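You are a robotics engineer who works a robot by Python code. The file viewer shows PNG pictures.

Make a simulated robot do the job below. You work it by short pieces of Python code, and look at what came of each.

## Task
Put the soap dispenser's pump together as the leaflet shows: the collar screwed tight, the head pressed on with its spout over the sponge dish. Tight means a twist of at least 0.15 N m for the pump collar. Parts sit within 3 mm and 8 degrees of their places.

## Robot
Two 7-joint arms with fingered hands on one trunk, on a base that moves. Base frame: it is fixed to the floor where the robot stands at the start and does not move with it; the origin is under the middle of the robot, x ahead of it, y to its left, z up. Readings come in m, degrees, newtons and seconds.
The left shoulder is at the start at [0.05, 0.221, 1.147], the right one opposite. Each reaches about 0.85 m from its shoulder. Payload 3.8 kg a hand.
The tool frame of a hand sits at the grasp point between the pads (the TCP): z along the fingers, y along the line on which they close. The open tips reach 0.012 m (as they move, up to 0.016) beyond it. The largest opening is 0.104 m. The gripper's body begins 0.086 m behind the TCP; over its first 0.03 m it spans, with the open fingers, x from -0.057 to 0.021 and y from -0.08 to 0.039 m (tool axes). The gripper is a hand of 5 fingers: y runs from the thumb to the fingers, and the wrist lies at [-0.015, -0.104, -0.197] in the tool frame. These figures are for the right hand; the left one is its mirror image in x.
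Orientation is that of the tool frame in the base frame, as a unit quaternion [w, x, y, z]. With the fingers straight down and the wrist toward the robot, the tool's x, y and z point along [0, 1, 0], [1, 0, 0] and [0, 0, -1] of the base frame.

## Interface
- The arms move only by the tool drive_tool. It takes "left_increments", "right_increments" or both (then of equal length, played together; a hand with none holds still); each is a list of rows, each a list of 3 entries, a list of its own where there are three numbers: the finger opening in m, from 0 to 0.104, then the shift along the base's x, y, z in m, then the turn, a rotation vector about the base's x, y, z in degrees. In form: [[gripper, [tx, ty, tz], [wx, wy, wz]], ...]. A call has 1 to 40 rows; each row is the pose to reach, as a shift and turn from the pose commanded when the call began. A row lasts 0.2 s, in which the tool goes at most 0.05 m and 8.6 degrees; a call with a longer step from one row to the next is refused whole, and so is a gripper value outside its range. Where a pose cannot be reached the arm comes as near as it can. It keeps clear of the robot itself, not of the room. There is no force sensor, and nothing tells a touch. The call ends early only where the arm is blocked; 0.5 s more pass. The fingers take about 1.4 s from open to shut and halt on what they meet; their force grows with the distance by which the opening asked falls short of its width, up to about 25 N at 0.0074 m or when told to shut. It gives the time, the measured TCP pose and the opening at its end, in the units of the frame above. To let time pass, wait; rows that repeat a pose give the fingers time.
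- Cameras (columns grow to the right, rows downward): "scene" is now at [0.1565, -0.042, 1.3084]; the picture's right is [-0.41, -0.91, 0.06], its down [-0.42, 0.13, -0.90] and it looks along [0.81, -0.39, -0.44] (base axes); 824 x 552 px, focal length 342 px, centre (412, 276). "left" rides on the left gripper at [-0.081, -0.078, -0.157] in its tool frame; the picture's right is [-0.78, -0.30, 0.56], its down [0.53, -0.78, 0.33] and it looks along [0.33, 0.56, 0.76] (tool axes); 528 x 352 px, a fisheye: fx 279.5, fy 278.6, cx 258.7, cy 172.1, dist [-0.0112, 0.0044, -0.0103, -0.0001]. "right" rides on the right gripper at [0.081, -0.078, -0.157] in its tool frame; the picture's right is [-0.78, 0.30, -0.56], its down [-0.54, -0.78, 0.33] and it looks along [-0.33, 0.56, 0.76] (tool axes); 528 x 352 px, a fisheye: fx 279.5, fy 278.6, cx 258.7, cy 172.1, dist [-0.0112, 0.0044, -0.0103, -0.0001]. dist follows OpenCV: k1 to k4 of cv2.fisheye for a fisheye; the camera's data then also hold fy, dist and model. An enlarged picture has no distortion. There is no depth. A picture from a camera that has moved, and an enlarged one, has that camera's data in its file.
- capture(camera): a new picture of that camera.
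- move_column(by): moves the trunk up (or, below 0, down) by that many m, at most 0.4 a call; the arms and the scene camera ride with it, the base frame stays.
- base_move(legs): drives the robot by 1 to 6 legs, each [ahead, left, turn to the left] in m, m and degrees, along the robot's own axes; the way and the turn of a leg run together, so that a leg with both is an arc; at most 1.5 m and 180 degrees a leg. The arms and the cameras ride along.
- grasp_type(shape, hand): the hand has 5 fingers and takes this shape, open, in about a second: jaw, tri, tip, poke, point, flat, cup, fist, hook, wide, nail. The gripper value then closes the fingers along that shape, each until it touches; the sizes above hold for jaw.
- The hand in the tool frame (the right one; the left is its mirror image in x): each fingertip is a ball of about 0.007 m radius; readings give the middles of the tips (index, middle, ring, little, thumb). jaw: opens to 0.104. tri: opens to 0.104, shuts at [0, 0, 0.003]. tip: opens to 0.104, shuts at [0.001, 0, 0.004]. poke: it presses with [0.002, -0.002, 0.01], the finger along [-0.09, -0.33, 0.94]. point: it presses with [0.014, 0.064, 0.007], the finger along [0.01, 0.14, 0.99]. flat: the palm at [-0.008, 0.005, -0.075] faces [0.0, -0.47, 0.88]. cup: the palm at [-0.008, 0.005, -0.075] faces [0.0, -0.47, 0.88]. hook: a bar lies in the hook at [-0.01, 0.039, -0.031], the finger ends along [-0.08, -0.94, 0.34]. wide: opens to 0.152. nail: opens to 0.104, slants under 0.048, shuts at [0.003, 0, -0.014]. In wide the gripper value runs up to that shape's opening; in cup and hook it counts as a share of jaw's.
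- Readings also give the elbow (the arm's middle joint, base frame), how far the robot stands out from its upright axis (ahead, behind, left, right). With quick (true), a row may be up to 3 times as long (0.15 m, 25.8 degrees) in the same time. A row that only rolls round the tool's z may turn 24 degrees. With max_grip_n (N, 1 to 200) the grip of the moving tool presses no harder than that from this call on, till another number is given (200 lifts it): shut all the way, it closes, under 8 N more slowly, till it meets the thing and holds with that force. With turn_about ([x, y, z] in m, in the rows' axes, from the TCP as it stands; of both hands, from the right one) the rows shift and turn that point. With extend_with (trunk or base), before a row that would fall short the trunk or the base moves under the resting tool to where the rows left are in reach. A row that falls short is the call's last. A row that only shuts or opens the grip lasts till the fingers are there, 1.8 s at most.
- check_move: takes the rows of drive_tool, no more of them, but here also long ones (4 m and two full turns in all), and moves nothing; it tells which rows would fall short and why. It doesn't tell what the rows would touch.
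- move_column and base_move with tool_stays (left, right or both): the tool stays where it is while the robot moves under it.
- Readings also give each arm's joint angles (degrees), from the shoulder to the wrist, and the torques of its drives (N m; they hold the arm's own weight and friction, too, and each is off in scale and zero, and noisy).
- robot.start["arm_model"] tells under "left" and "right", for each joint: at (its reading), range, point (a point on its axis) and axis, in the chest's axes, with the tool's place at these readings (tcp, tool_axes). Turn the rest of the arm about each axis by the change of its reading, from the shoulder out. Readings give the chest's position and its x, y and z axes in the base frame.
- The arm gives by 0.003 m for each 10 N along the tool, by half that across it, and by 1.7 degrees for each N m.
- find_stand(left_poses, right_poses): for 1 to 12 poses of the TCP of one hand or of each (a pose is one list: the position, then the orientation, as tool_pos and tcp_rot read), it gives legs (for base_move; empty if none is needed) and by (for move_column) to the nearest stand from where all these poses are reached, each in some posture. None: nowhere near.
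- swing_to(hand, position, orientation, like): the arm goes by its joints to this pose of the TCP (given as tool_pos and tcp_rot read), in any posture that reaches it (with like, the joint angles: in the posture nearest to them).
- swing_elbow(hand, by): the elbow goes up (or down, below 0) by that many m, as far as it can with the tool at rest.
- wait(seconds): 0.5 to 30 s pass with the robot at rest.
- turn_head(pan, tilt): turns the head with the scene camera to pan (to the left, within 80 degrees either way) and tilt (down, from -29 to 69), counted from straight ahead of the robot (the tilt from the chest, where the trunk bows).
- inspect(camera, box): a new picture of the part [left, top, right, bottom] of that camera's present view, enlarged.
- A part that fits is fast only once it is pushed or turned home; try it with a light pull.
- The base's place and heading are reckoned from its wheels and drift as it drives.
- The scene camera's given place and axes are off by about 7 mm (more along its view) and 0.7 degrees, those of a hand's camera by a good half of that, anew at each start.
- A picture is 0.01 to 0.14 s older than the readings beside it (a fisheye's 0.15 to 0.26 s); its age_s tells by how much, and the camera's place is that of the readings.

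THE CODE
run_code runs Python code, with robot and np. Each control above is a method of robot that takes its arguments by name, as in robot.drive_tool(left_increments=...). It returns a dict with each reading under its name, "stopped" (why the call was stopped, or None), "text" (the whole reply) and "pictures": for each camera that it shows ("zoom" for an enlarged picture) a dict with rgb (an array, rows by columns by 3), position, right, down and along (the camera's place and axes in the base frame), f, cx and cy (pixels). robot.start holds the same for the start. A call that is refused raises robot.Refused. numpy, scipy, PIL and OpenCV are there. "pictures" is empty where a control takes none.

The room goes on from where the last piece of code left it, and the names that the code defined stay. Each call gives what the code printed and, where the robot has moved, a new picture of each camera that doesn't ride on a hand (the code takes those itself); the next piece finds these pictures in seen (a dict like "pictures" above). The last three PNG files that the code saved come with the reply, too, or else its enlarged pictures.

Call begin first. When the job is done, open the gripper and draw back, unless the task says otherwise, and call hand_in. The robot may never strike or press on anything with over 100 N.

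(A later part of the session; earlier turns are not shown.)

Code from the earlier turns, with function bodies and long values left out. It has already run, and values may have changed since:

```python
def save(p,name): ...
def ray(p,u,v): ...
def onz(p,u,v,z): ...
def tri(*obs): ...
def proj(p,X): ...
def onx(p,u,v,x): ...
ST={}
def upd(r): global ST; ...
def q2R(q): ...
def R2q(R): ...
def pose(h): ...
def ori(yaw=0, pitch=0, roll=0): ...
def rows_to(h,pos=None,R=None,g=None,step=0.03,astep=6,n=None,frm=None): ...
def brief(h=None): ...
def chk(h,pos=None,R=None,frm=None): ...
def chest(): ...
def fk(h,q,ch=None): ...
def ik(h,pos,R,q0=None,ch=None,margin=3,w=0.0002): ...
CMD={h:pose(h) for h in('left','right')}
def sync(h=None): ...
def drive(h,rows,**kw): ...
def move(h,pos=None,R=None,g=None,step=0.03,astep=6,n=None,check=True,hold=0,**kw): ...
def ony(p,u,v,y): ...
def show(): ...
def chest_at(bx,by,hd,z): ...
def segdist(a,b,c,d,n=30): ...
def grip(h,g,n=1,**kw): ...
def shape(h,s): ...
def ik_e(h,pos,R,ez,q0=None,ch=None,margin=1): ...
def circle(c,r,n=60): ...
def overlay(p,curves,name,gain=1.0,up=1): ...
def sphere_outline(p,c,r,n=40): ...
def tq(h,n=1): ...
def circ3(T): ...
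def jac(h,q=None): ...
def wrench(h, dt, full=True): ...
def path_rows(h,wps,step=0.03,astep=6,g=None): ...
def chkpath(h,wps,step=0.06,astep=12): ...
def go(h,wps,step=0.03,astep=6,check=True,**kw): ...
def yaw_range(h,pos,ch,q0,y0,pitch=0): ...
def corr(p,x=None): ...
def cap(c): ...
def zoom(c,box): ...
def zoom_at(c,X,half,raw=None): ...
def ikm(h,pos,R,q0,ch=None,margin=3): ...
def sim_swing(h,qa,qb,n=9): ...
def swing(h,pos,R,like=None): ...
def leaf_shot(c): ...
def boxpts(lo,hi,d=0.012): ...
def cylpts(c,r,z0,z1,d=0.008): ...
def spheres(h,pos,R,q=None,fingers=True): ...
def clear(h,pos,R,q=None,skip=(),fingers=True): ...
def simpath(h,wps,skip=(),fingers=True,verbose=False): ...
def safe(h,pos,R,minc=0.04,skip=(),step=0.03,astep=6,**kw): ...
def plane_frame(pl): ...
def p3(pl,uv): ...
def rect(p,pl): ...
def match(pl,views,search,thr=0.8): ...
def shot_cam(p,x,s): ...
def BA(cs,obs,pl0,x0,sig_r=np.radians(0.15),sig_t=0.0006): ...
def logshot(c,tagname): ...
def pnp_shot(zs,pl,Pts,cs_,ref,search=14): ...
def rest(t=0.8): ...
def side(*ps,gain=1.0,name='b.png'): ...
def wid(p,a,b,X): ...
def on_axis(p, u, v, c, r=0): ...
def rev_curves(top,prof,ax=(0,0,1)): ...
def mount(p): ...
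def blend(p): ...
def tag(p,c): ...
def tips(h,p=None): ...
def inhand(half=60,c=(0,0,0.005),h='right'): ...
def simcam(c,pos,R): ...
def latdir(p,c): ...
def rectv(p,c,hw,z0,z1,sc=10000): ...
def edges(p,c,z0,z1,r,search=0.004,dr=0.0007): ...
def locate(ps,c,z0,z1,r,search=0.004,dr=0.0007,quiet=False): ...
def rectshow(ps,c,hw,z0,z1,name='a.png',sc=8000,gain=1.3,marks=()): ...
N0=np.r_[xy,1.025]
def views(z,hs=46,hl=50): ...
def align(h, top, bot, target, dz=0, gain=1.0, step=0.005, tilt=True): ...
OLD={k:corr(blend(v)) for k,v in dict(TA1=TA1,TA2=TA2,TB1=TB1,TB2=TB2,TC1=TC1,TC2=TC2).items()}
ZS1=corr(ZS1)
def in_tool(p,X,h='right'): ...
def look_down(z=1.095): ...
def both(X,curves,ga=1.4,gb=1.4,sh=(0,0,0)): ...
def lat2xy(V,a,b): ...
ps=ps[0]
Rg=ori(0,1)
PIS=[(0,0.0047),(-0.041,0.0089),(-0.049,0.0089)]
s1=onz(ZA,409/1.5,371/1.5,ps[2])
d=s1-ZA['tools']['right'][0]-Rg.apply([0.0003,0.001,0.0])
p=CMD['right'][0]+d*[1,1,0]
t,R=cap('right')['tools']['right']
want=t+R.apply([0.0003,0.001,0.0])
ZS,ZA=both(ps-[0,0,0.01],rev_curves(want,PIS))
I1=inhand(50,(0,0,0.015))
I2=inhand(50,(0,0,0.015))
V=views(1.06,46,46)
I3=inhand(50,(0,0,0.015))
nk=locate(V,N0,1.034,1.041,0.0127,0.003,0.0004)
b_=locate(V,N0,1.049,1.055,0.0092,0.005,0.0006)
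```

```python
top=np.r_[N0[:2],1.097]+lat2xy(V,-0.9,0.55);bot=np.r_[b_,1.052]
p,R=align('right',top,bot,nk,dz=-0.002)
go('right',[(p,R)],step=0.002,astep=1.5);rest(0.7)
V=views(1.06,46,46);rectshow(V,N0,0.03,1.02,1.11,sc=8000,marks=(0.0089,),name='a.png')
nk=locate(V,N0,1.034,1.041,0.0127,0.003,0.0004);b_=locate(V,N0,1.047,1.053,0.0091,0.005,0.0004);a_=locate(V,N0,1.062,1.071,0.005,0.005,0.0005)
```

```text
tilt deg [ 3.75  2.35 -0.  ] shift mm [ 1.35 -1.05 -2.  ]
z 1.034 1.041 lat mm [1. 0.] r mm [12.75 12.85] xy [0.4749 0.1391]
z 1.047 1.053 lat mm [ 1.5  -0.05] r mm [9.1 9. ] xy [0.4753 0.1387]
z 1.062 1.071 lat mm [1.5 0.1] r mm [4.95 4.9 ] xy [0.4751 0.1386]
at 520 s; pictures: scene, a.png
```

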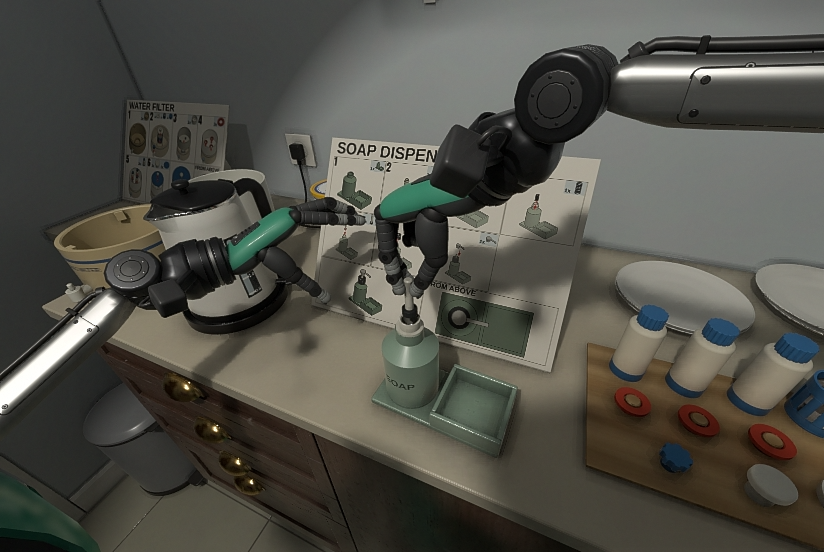

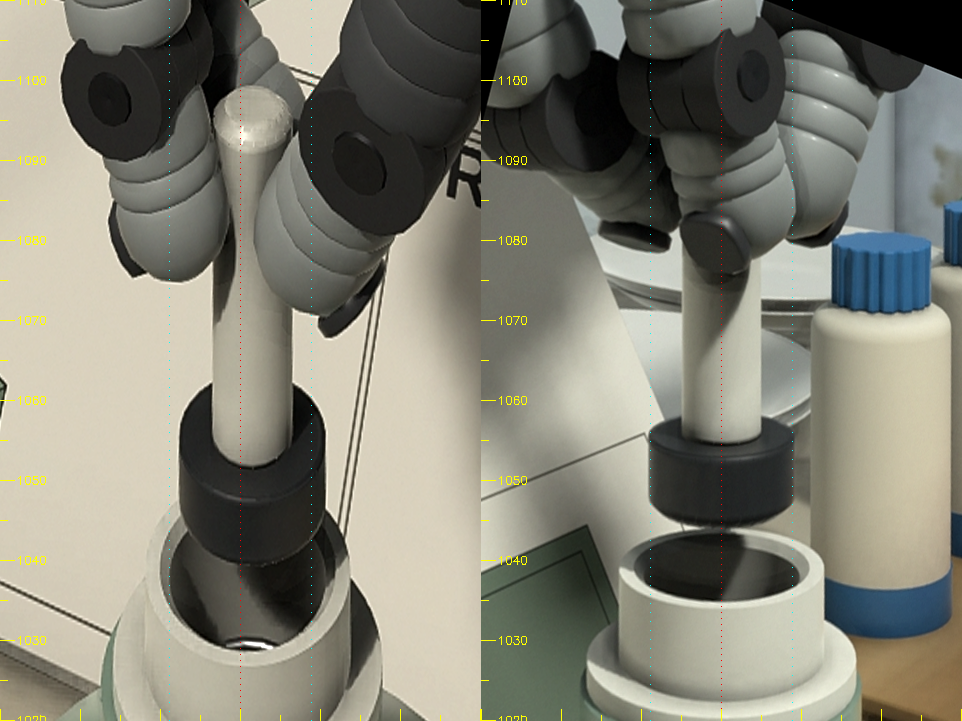

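```python
p=CMD['right'][0]+np.r_[nk-b_,0]
go('right',[(p-[0,0,0.003],None)],step=0.003);rest(0.5)
go('right',[(p-[0,0,0.018],None)],step=0.002);rest(0.7)
V=views(1.05,46,46);rectshow(V,N0,0.03,1.0,1.09,sc=8000,marks=(0.0089,),name='a.png')
nk=locate(V,N0,1.034,1.041,0.0127,0.003,0.0004);a_=locate(V,N0,1.046,1.055,0.005,0.005,0.0005);n0=locate(V,N0,1.012,1.02,0.0175,0.002,0.0003)
```

```text
z 1.034 1.041 lat mm [0.25 0.85] r mm [12.8 12.9] xy [0.4737 0.1393]
z 1.046 1.055 lat mm [0.15 0.5 ] r mm [5. 5.] xy [0.474  0.1396]
z 1.012 1.02 lat mm [0.05 0.3 ] r mm [17.5 17.2] xy [0.4741 0.1397]
at 524 s; pictures: scene, a.png
```

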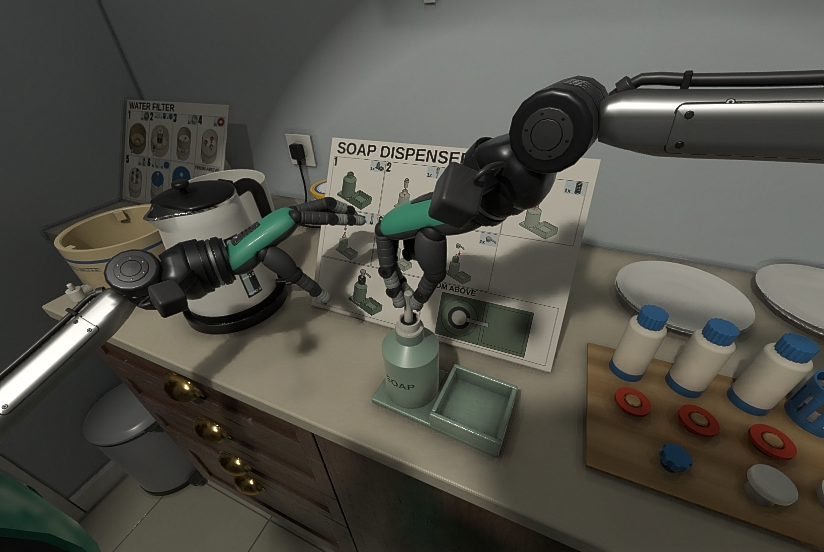

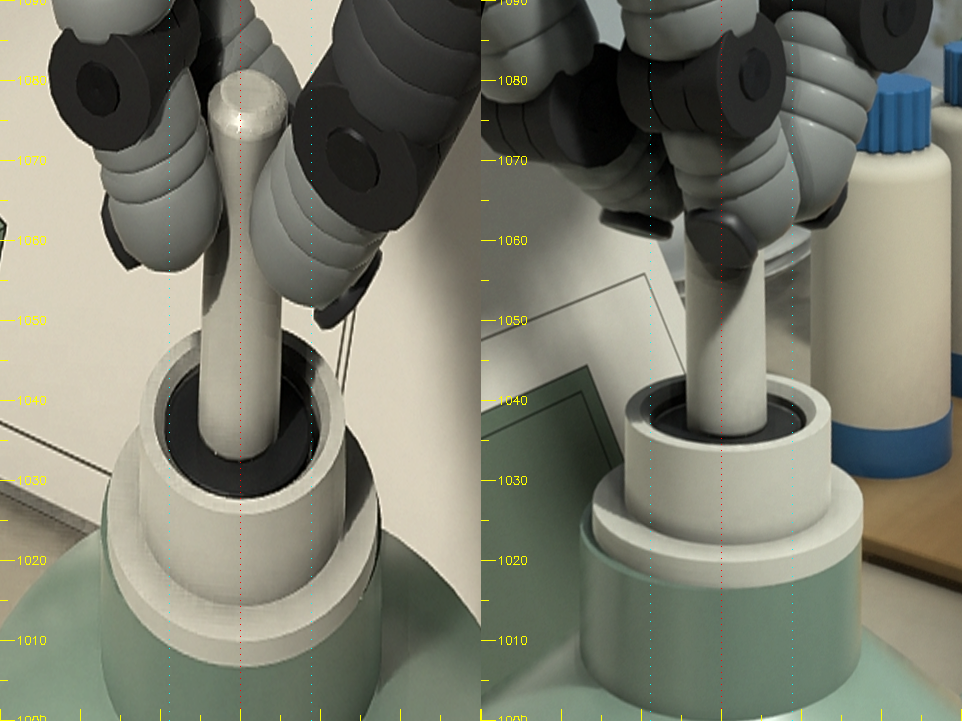

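```python
p=CMD['right'][0]
go('right',[(p-[0,0,0.006],None)],step=0.0015);rest(0.7)
V=views(1.05,46,46);rectshow(V,N0,0.03,1.0,1.09,sc=8000,marks=(0.005,),name='a.png')
grip('right',0.022);rest(0.8)
go('right',[(p+[0,0,0.04],None)],step=0.008);rest()
V=views(1.05,46,46);rectshow(V,N0,0.03,1.0,1.09,sc=8000,marks=(0.005,),name='b.png')
nk=locate(V,N0,1.034,1.041,0.0127,0.003,0.0004);a_=locate(V,N0,1.046,1.054,0.005,0.005,0.0005);a_=locate(V,N0,1.06,1.068,0.005,0.005,0.0005);n0=locate(V,N0,1.012,1.02,0.0175,0.002,0.0003)
```

```text
z 1.034 1.041 lat mm [2.7  0.85] r mm [12.3  12.85] xy [0.4751 0.1373]
z 1.046 1.054 lat mm [-0.35  0.75] r mm [5. 5.] xy [0.4735 0.1399]
z 1.06 1.068 lat mm [-0.35  0.9 ] r mm [5.   4.85] xy [0.4733 0.1398]
z 1.012 1.02 lat mm [-0.6 -0.1] r mm [17.3 17.6] xy [0.4741 0.1404]
at 531 s; pictures: scene, a.png, b.png
```

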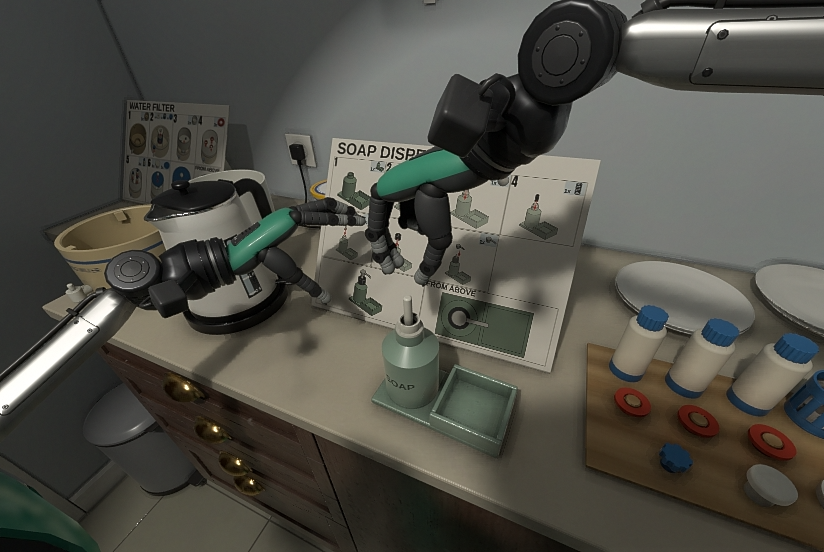

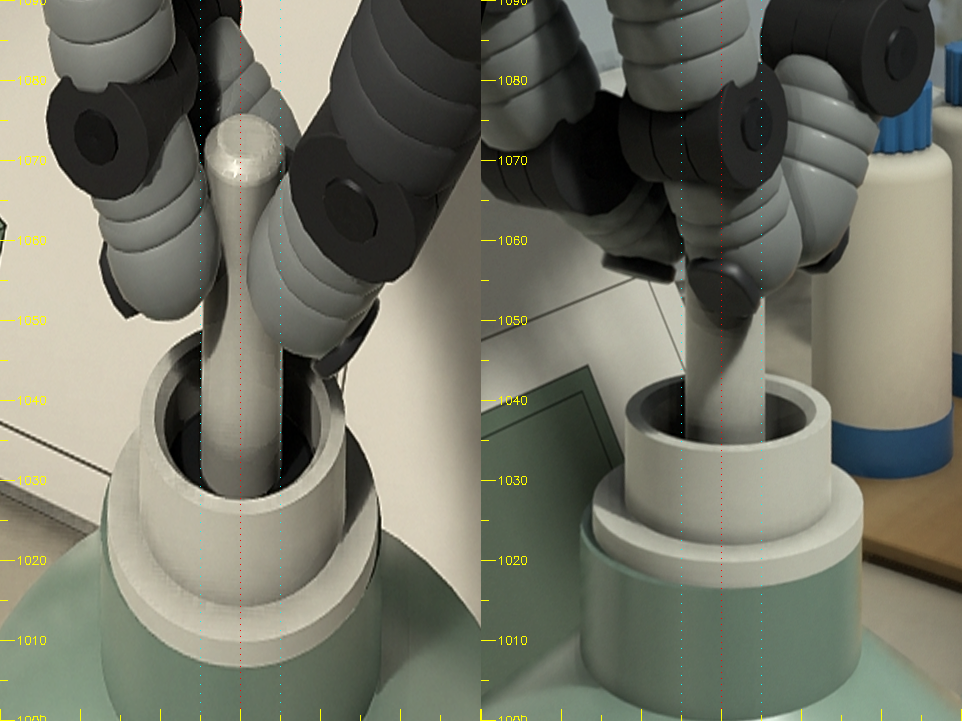

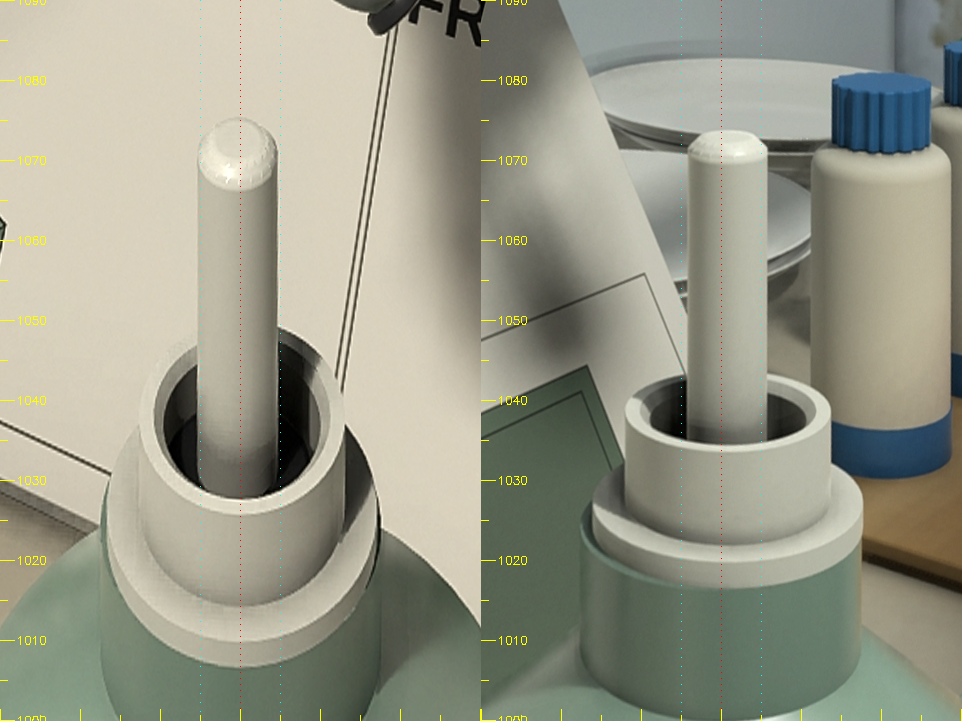

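```python
STEM=a_.copy()
cl=tri((ZS1,435,165),(OLD['TB2'],846-528,110),(OLD['TC2'],1001-528,316));print(cl);cl=cl[0]
grip('right',0.064);rest(0.5)
Rg=ori(-20,0)
go('right',[([N0[0],0.05,1.13],ori(60,0)),([0.49,-0.15,1.12],ori(15,0))],step=0.03,astep=7)
go('right',[([0.48,-0.45,1.08],ori(-10,0)),([cl[0],cl[1],1.03],Rg)],step=0.03)
upd(robot.turn_head(pan=-55,tilt=33));rest();brief('right');print(ST['right_fingertips'])
Ra=cap('right');save(Ra,'c.png')
COL=[(0,0.0225),(0,0.0056),(-0.031,0.0225)]
ZS,ZA=both(cl,rev_curves(cl,COL))
```

```text
(array([ 0.5055, -0.5684,  0.9392]), [0.0009, 0.0004, 0.0005])
right [ 0.5043 -0.5667  1.0283] z [ 0.005 -0.004 -1.   ] y [ 0.94  -0.341  0.006] w 0.0643 J [143.6, 102.3, -122.5, 103.5, 70.0, -71.2, 22.8] elb [0.0814, -0.53, 1.1395]
[[0.0077, 0.0398, 0.004], [-0.0086, 0.0395, 0.0044], [-0.0248, -0.0074, -0.0554], [-0.0361, -0.0081, -0.0609], [0.0001, -0.0408, 0.0032]]
tcp [ 0.5047 -0.5658  1.0293] cmd [ 0.5055 -0.5684  1.03  ]
at 541 s; pictures: scene, c.png, a.png, b.png
```

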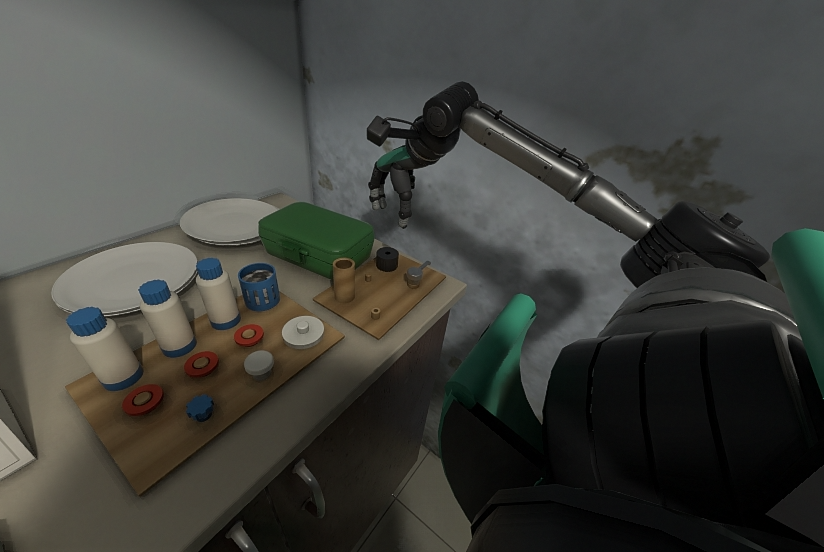

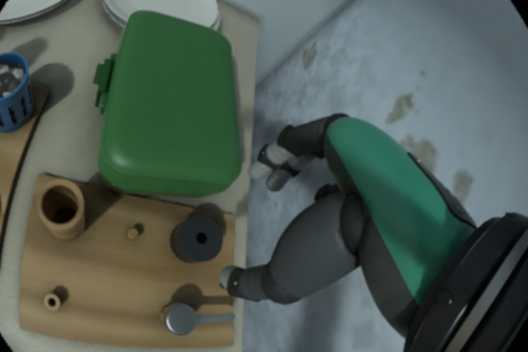

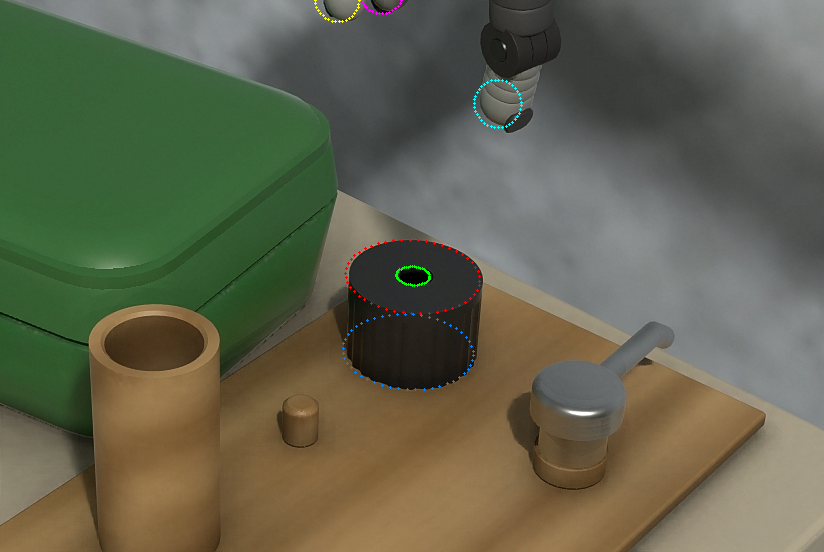

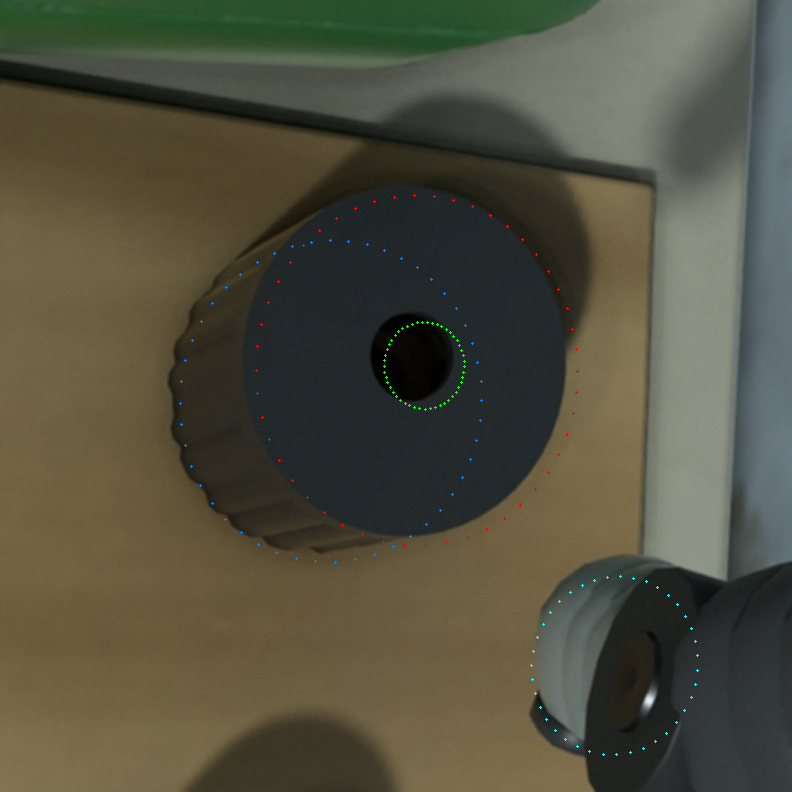

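```python
S=cap('scene');print(tri((S,373,229),(Ra,238,168)))
for z in(0.95,0.97): print(z,[onz(Ra,u,v,z).round(3)[:2] for u,v in[(103,170),(115,187),(150,193),(195,196),(220,191),(238,172),(241,150)]])
c1=onz(ZA,412/1.5,357/1.5,cl[2]);print(c1,in_tool(ZA,c1))
for yaw in(-45,-60,-75,80):
    q,e1,e2=ikm('right',[cl[0],cl[1],0.929],ori(yaw,0),ST['right_joint angles']);print(yaw,q.round(),e1,fk('right',q)[2][3].round(2),clear('right',[cl[0],cl[1],0.929],ori(yaw,0),q,skip=('smalltray','counter','lunch'),fingers=False))
```

```text
(array([ 0.574 , -0.5966,  0.9567]), [0.0061, 0.0061])
0.95 [array([ 0.547, -0.465]), array([ 0.535, -0.479]), array([ 0.536, -0.51 ]), array([ 0.543, -0.553]), array([ 0.553, -0.578]), array([ 0.578, -0.597]), array([ 0.605, -0.6  ])]
0.97 [array([ 0.539, -0.466]), array([ 0.528, -0.478]), array([ 0.53 , -0.507]), array([ 0.536, -0.545]), array([ 0.545, -0.569]), array([ 0.568, -0.586]), array([ 0.593, -0.589])]
[ 0.5063 -0.5666  0.9392] [-0.      0.0012  0.0901]
-45 [ 137.   99. -135.  106.   51.  -67.   62.] 1.475495813335287e-07 [ 0.09 -0.53  1.15] (0.102, 'rwall')
-60 [ 133.   92. -135.  106.   50.  -74.   81.] 1.90862827775273e-07 [ 0.12 -0.53  1.17] (0.106, 'rwall')
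-75 [ 129.   86. -133.  103.   53.  -82.   97.] 2.1512556784181327e-07 [ 0.15 -0.53  1.19] (0.109, 'rwall')
80 [  97.   70. -104.   46.  135.  -92. -108.] 1.104389116403834e-06 [ 0.22 -0.51  1.17] (0.018, 'rwall')
at 541 s; pictures: none, as the robot has not moved
```

```python
cl=(cl+c1)/2;Rg=ori(-75,0)
go('right',[([cl[0],cl[1],1.02],Rg)],step=0.02,astep=6);brief('right')
go('right',[([cl[0],cl[1],0.962],Rg)],step=0.008);rest();brief('right')
save(cap('right'),'c.png')
ZS,ZA=both(cl,rev_curves(cl,COL))
```

```text
right [ 0.5044 -0.5671  1.02  ] z [ 0.001 -0.004 -1.   ] y [ 0.256 -0.967  0.004] w 0.0643 J [134.0, 86.5, -123.0, 103.4, 55.9, -93.8, 88.3] elb [0.1416, -0.5276, 1.193]
right [ 0.5049 -0.5664  0.9621] z [ 0.003 -0.004 -1.   ] y [ 0.258 -0.966  0.004] w 0.0643 J [127.3, 86.6, -125.4, 103.7, 53.4, -86.9, 93.5] elb [0.1399, -0.53, 1.1848]
tcp [ 0.5049 -0.5645  0.962 ] cmd [ 0.5059 -0.5675  0.962 ]
at 547 s; pictures: scene, c.png, a.png, b.png
```

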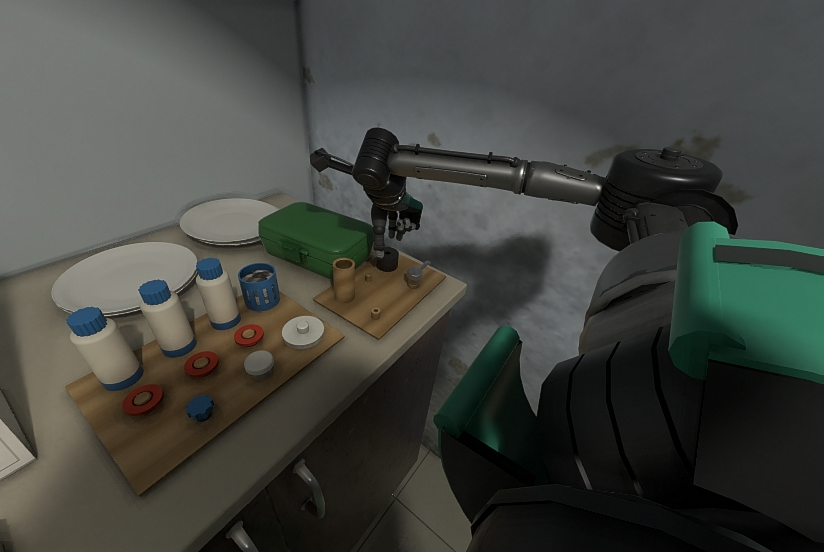

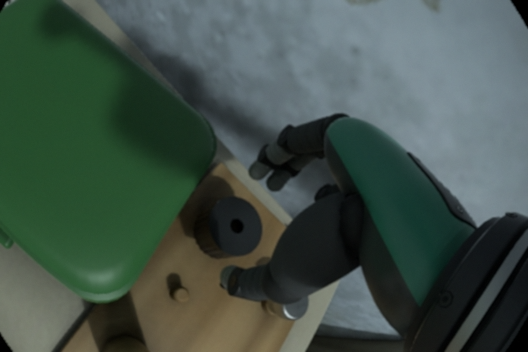

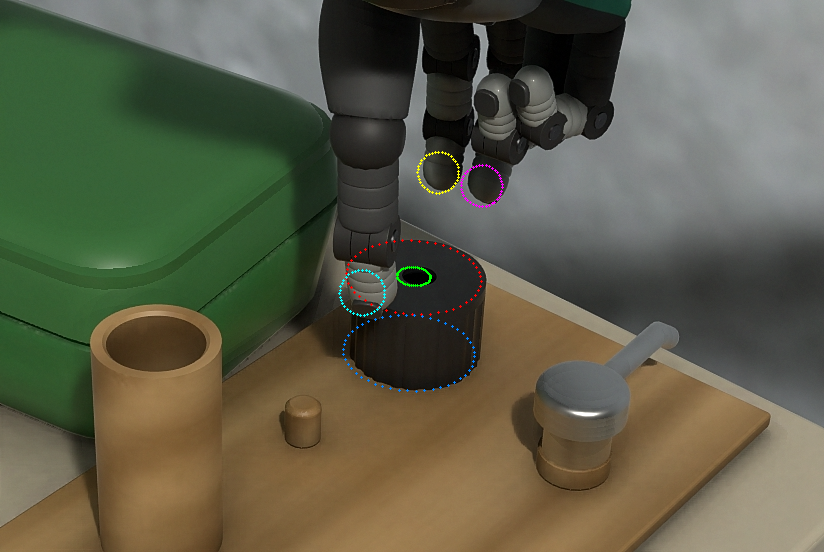

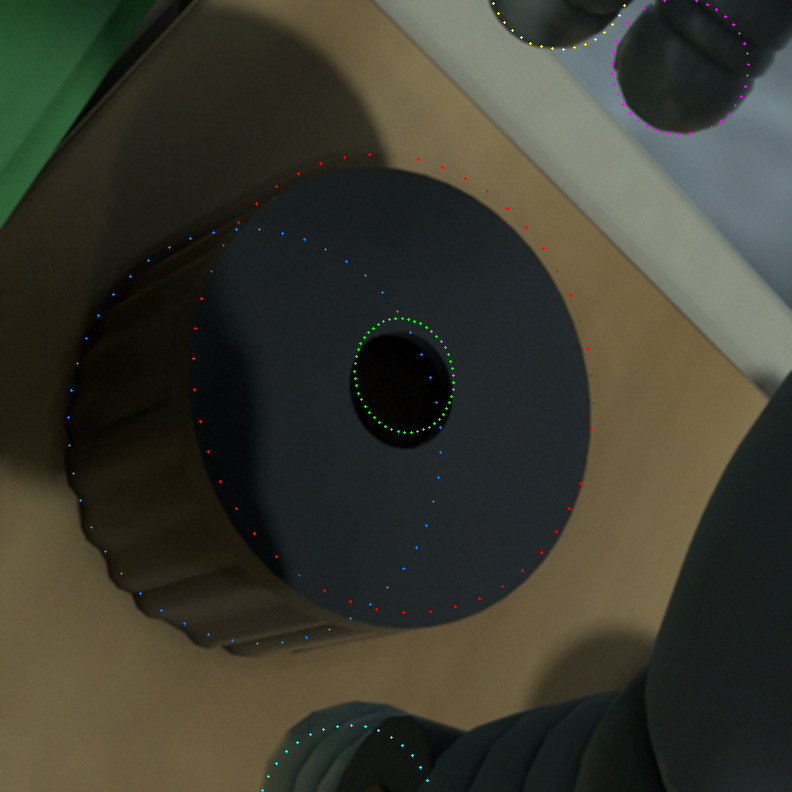

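```python
print('peg',tri((ZS,303,404),(cap('right'),181,295)))
c1=onz(ZA,402/1.5,391/1.5,cl[2]);print(c1,in_tool(ZA,c1))
d=c1-ZA['tools']['right'][0]-Rg.apply([0.0002,0.0003,0.0])
p=CMD['right'][0]+d*[1,1,0];p[2]=0.930;print(p,p+Rg.apply([0,-0.052,0]))
go('right',[(p+[0,0,0.025],Rg),(p,Rg)],step=0.005);rest();brief('right')
t,R=cap('right')['tools']['right'];want=t+R.apply([0.0002,0.0003,0.0]);want[2]=cl[2]
ZS,ZA=both(cl,rev_curves(want,COL))
```

```text
peg (array([ 0.5022, -0.5046,  0.9219]), [0.0017, 0.0017])
[ 0.5051 -0.566   0.9392] [-0.0002  0.0014  0.0228]
[ 0.5058 -0.5688  0.93  ] [ 0.4923 -0.5186  0.93  ]
right [ 0.5061 -0.5686  0.9301] z [ 0.003 -0.004 -1.   ] y [ 0.258 -0.966  0.004] w 0.0643 J [123.5, 85.9, -126.8, 102.9, 52.1, -82.7, 96.5] elb [0.1434, -0.5322, 1.1827]
tcp [ 0.5065 -0.5676  0.9301] cmd [ 0.5058 -0.5688  0.93  ]
at 549 s; pictures: scene, a.png, b.png
```

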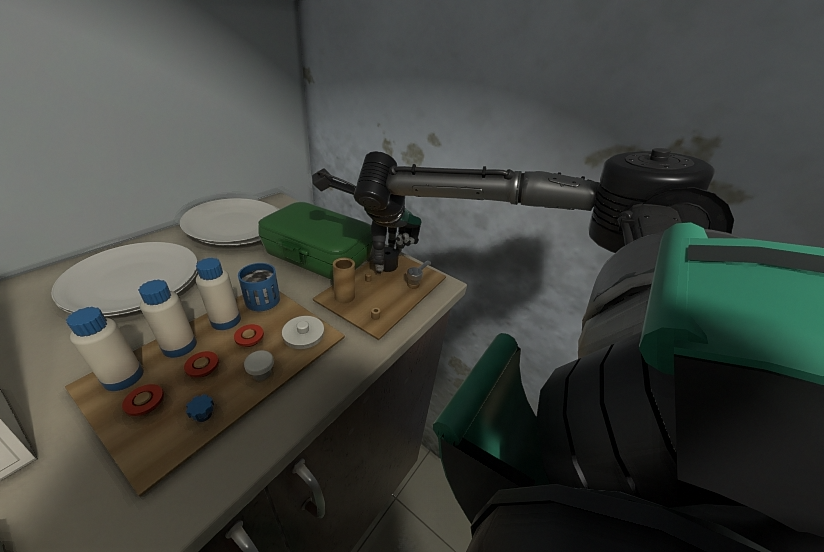

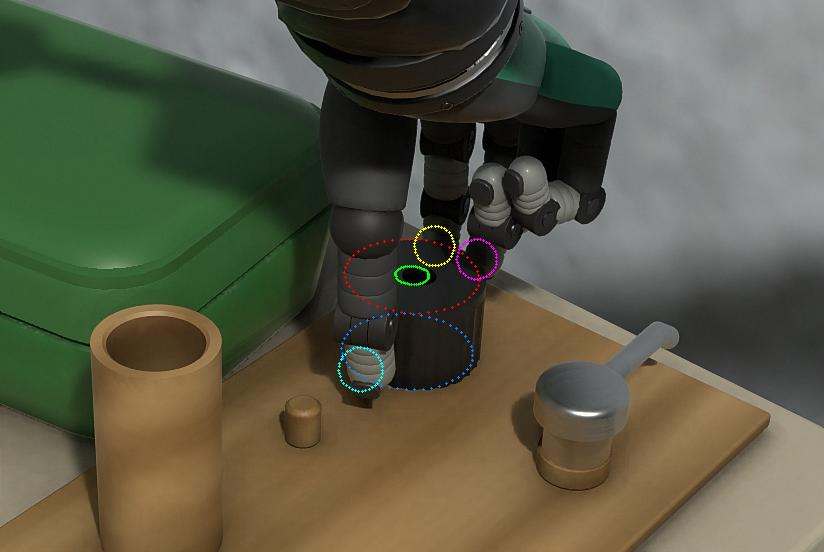

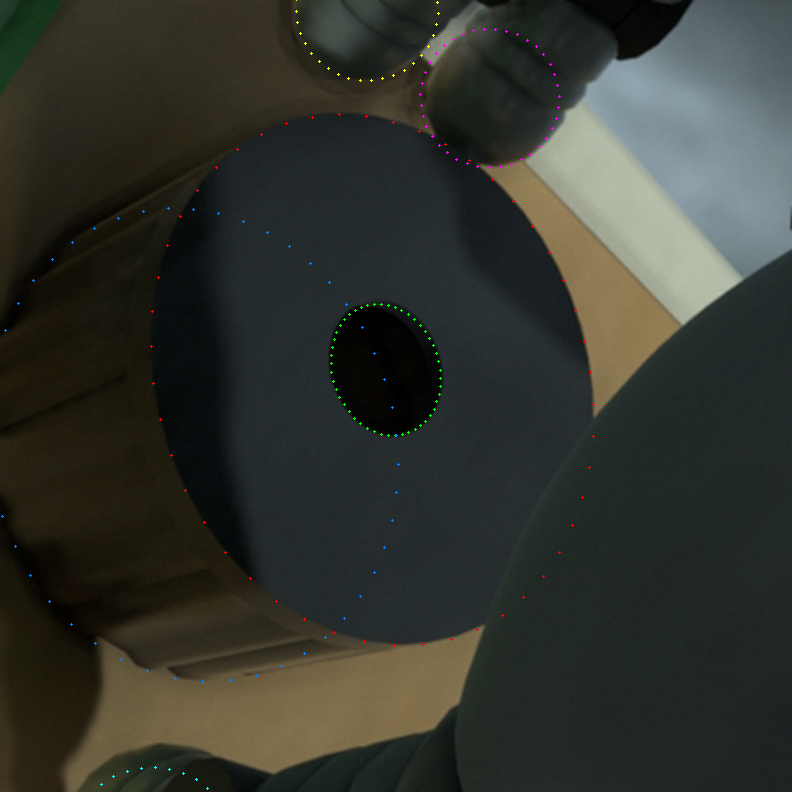

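```python
grip('right',0.0,max_grip_n=6);rest(0.5);print(ST['right_grip_width'],ST['right_fingertips'],circ3(ST['right_fingertips']))
I1=inhand(65,(0,0,0.0))
move('right',CMD['right'][0]+[0,0,0.035],step=0.005);rest(0.5);print(ST['right_grip_width'],circ3(ST['right_fingertips']))
I2=inhand(65,(0,0,0.0));side(I1,I2,gain=2);overlay(zoom_at('scene',cl,46),[],'a.png',1.5)
```

```text
0.0386 [[0.0092, 0.0251, 0.0042], [-0.0086, 0.0244, 0.0033], [-0.0242, -0.0074, -0.0603], [-0.0358, -0.0066, -0.0673], [0.0001, -0.0294, 0.0027]] (array([ 0.0013, -0.0016]), np.float64(0.02783079361313903))
0.0385 (array([-0.0009, -0.0016]), np.float64(0.027841014286520735))
at 554 s; pictures: scene, b.png, a.png
```

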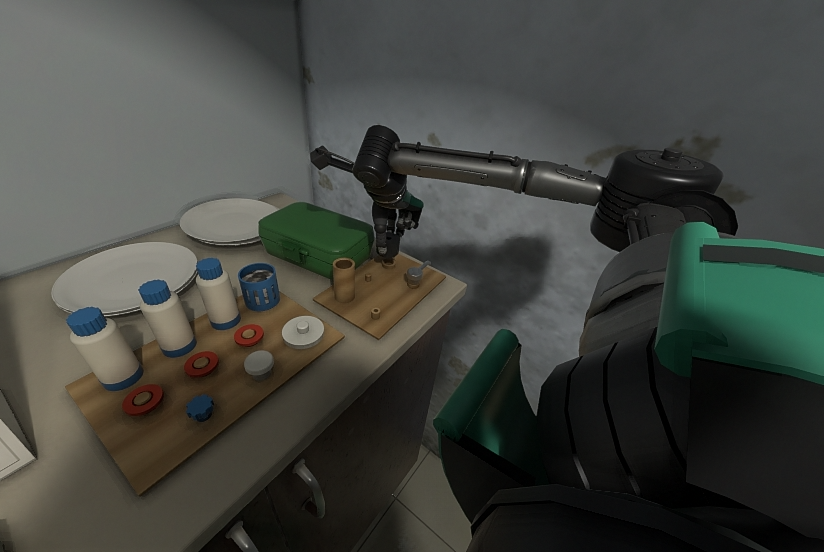

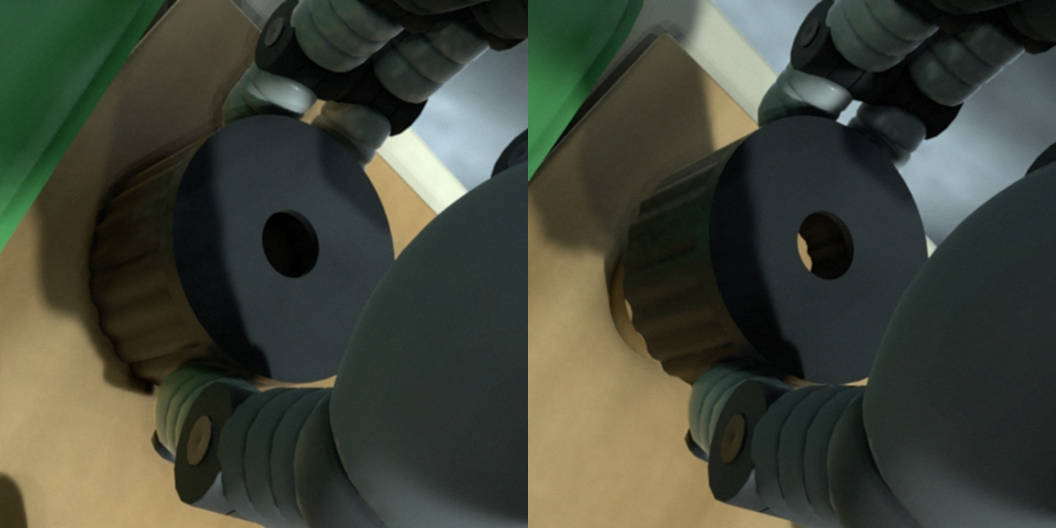

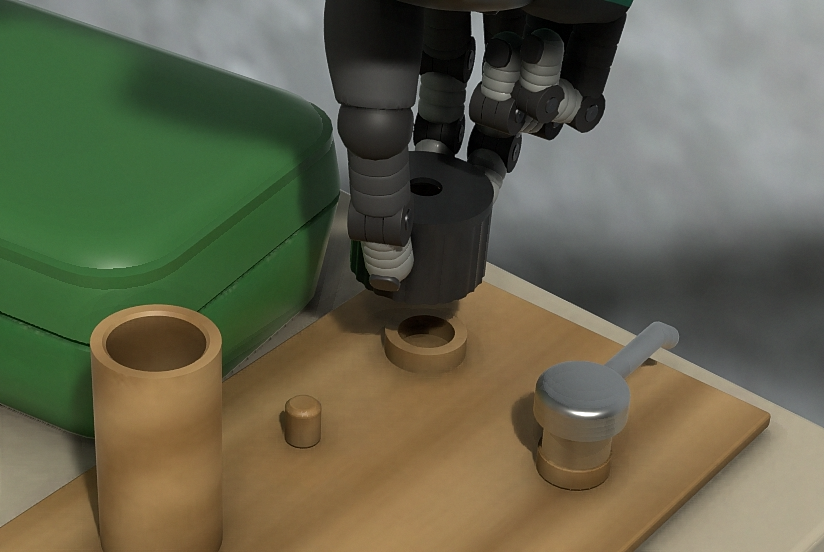

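```python
W=[([cl[0],cl[1],1.05],Rg),([0.49,-0.42,1.10],ori(-25,0))];print(simpath('right',W,skip=('smalltray','lunch')));go('right',W,step=0.025)
W=[([0.48,-0.15,1.13],ori(30,0)),([N0[0],0.03,1.14],ori(80,0))];go('right',W,step=0.025)
W=[([N0[0],N0[1],1.135],ori(120,0)),([N0[0],N0[1],1.103],ori(120,0))];print(simpath('right',W,skip=('disp',)));go('right',W,step=0.015)
upd(robot.turn_head(pan=22,tilt=30));rest(0.5);brief('right');print(ST['right_fingertips'])
V=views(1.07,50,62);rectshow(V,N0,0.04,1.0,1.13,sc=6500,marks=(0.0225,),name='a.png',gain=1.6);I3=inhand(65,(0,0,0.0));side(I2,I3,gain=1.8)
```

```text
(0.071, 'counter')
(0.148, 'leaflet')
right [0.4735 0.1414 1.1022] z [ 0.004  0.001 -1.   ] y [-0.499  0.867 -0.001] w 0.0385 J [106.9, 3.0, -83.9, 70.0, 127.2, -77.0, -53.4] elb [0.386, -0.2267, 1.2425]
[[0.0097, 0.025, 0.0044], [-0.0092, 0.0246, 0.0045], [-0.0249, -0.0049, -0.0646], [-0.0375, -0.0057, -0.0697], [-0.0004, -0.0287, 0.0017]]
at 567 s; pictures: scene, a.png, b.png
```

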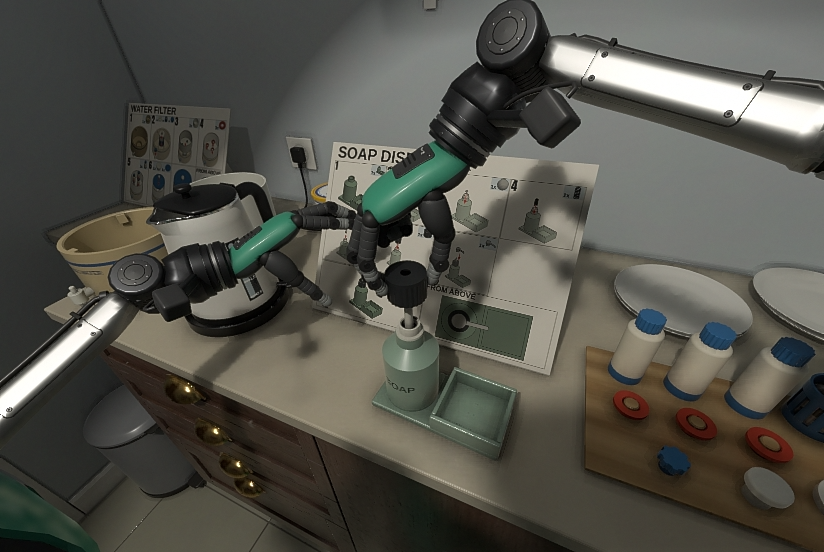

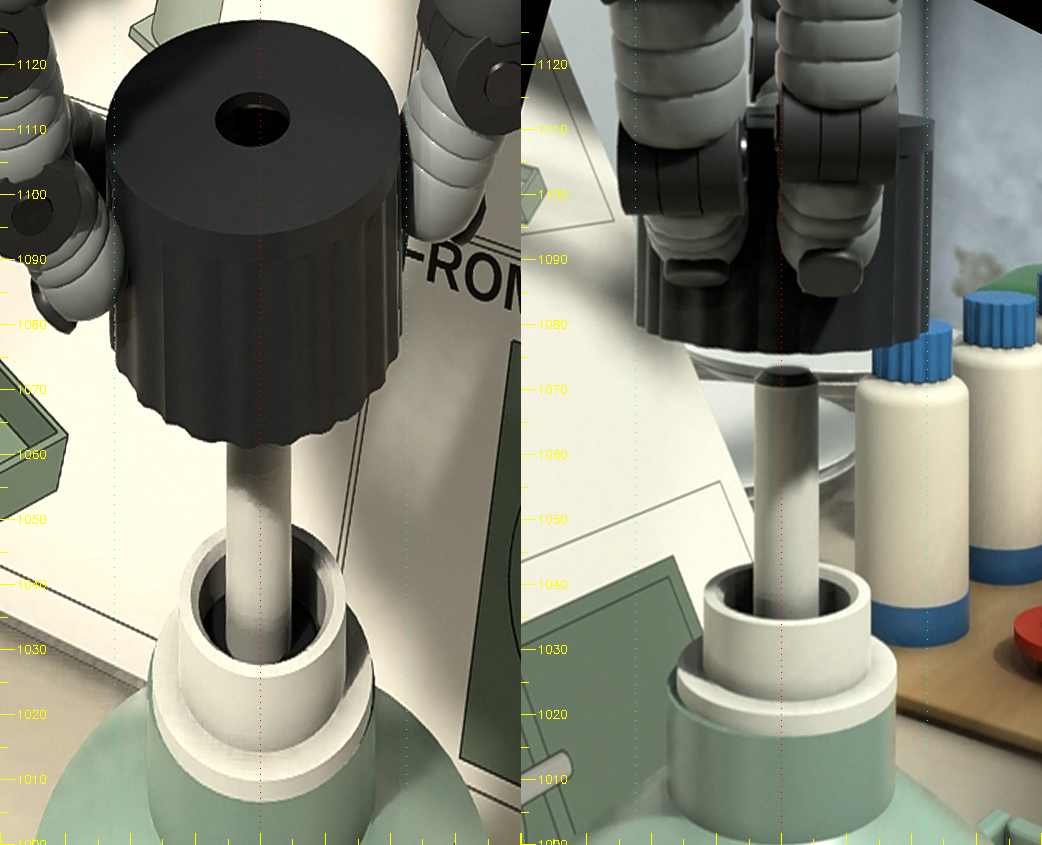

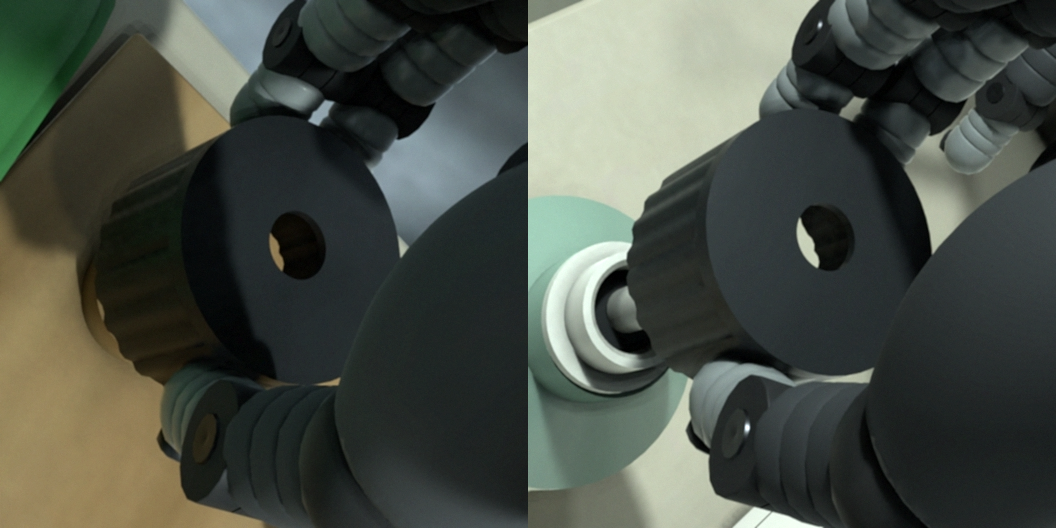

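```python
top=np.r_[N0[:2],1.111]+lat2xy(V,-1.1,1.1);bot=np.r_[N0[:2],1.080]+lat2xy(V,-0.55,0.3);tgt=N0+lat2xy(V,-0.1,0.7)
p,R=align('right',top,bot,tgt)
go('right',[(p,R)],step=0.002,astep=1)
go('right',[(p-[0,0,0.031],R)],step=0.004);rest(0.7);t0=tq('right',2)
V=views(1.05,46,56);rectshow(V,N0,0.035,1.0,1.10,sc=8000,marks=(0.0225,),name='a.png',gain=1.8);I3=inhand(50,(0,0,-0.008));overlay(I3,[],'b.png',2.2)
```

```text
tilt deg [ 0.25  1.96 -0.  ] shift mm [ 0.67 -0.64  0.  ]
at 572 s; pictures: scene, a.png, b.png
```

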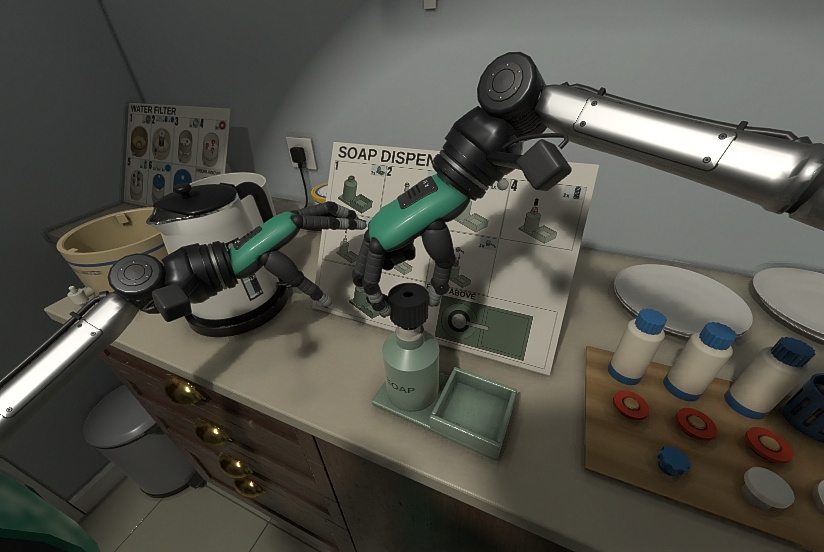

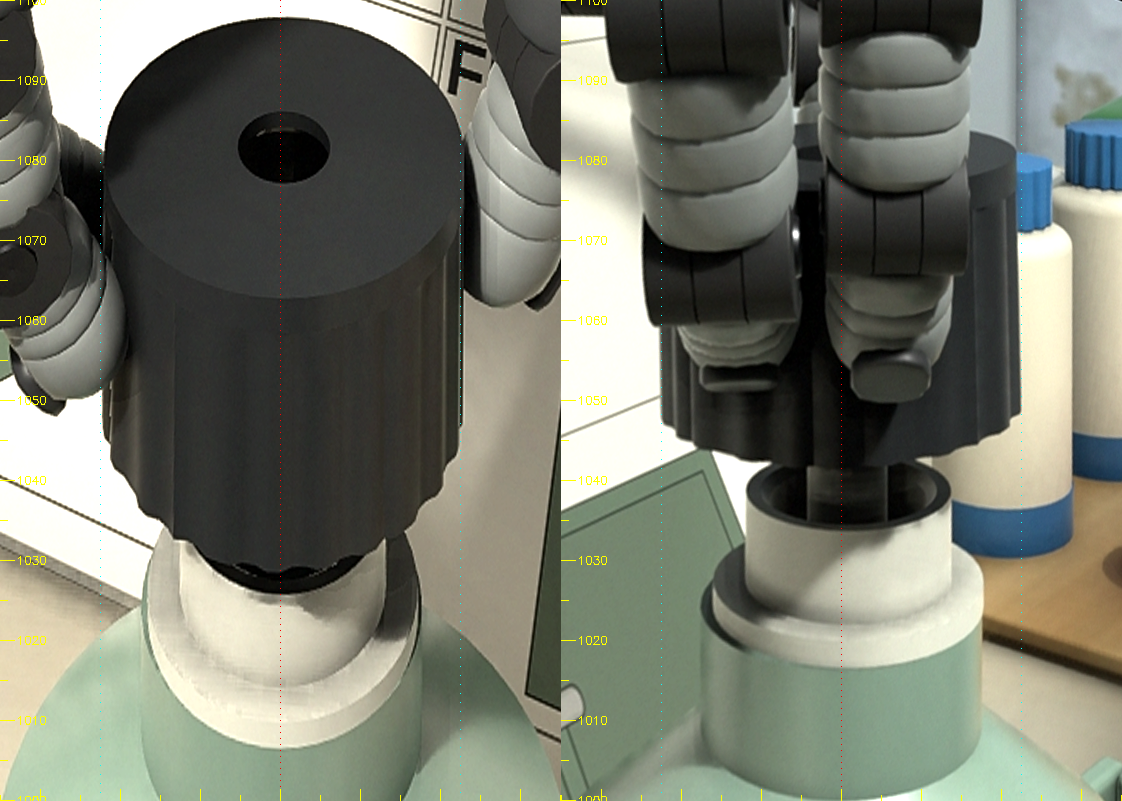

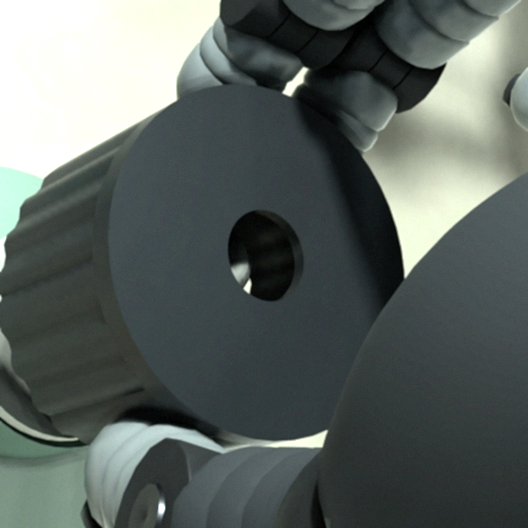

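```python
top=np.r_[N0[:2],1.081]+lat2xy(V,0.5,-0.6);bot=np.r_[N0[:2],1.049]+lat2xy(V,0.4,0.0);tgt=N0+lat2xy(V,-0.1,0.65)
p,R=align('right',top,bot,tgt)
go('right',[(p-[0,0,0.002],R)],step=0.002,astep=1);rest(0.6)
go('right',[(p-[0,0,0.014],R)],step=0.0015);rest(0.7);t1=tq('right',2);print(wrench('right',t1-t0,False));brief('right')
V=views(1.05,46,56);rectshow(V,N0,0.035,1.0,1.10,sc=8000,marks=(0.0225,),name='a.png',gain=1.8);I3=inhand(50,(0,0,-0.008));overlay(I3,[],'b.png',2.2)
```

```text
tilt deg [ 0.29 -1.11  0.  ] shift mm [-1.34  0.04  0.  ]
[ 0.0008  0.1099 -0.2279]
right [0.4732 0.1411 1.058 ] z [-0.015  0.01  -1.   ] y [-0.5    0.866  0.017] w 0.0385 J [103.5, 4.6, -86.6, 72.7, 126.5, -73.0, -55.0] elb [0.3916, -0.2355, 1.2154]
at 577 s; pictures: scene, a.png, b.png
```

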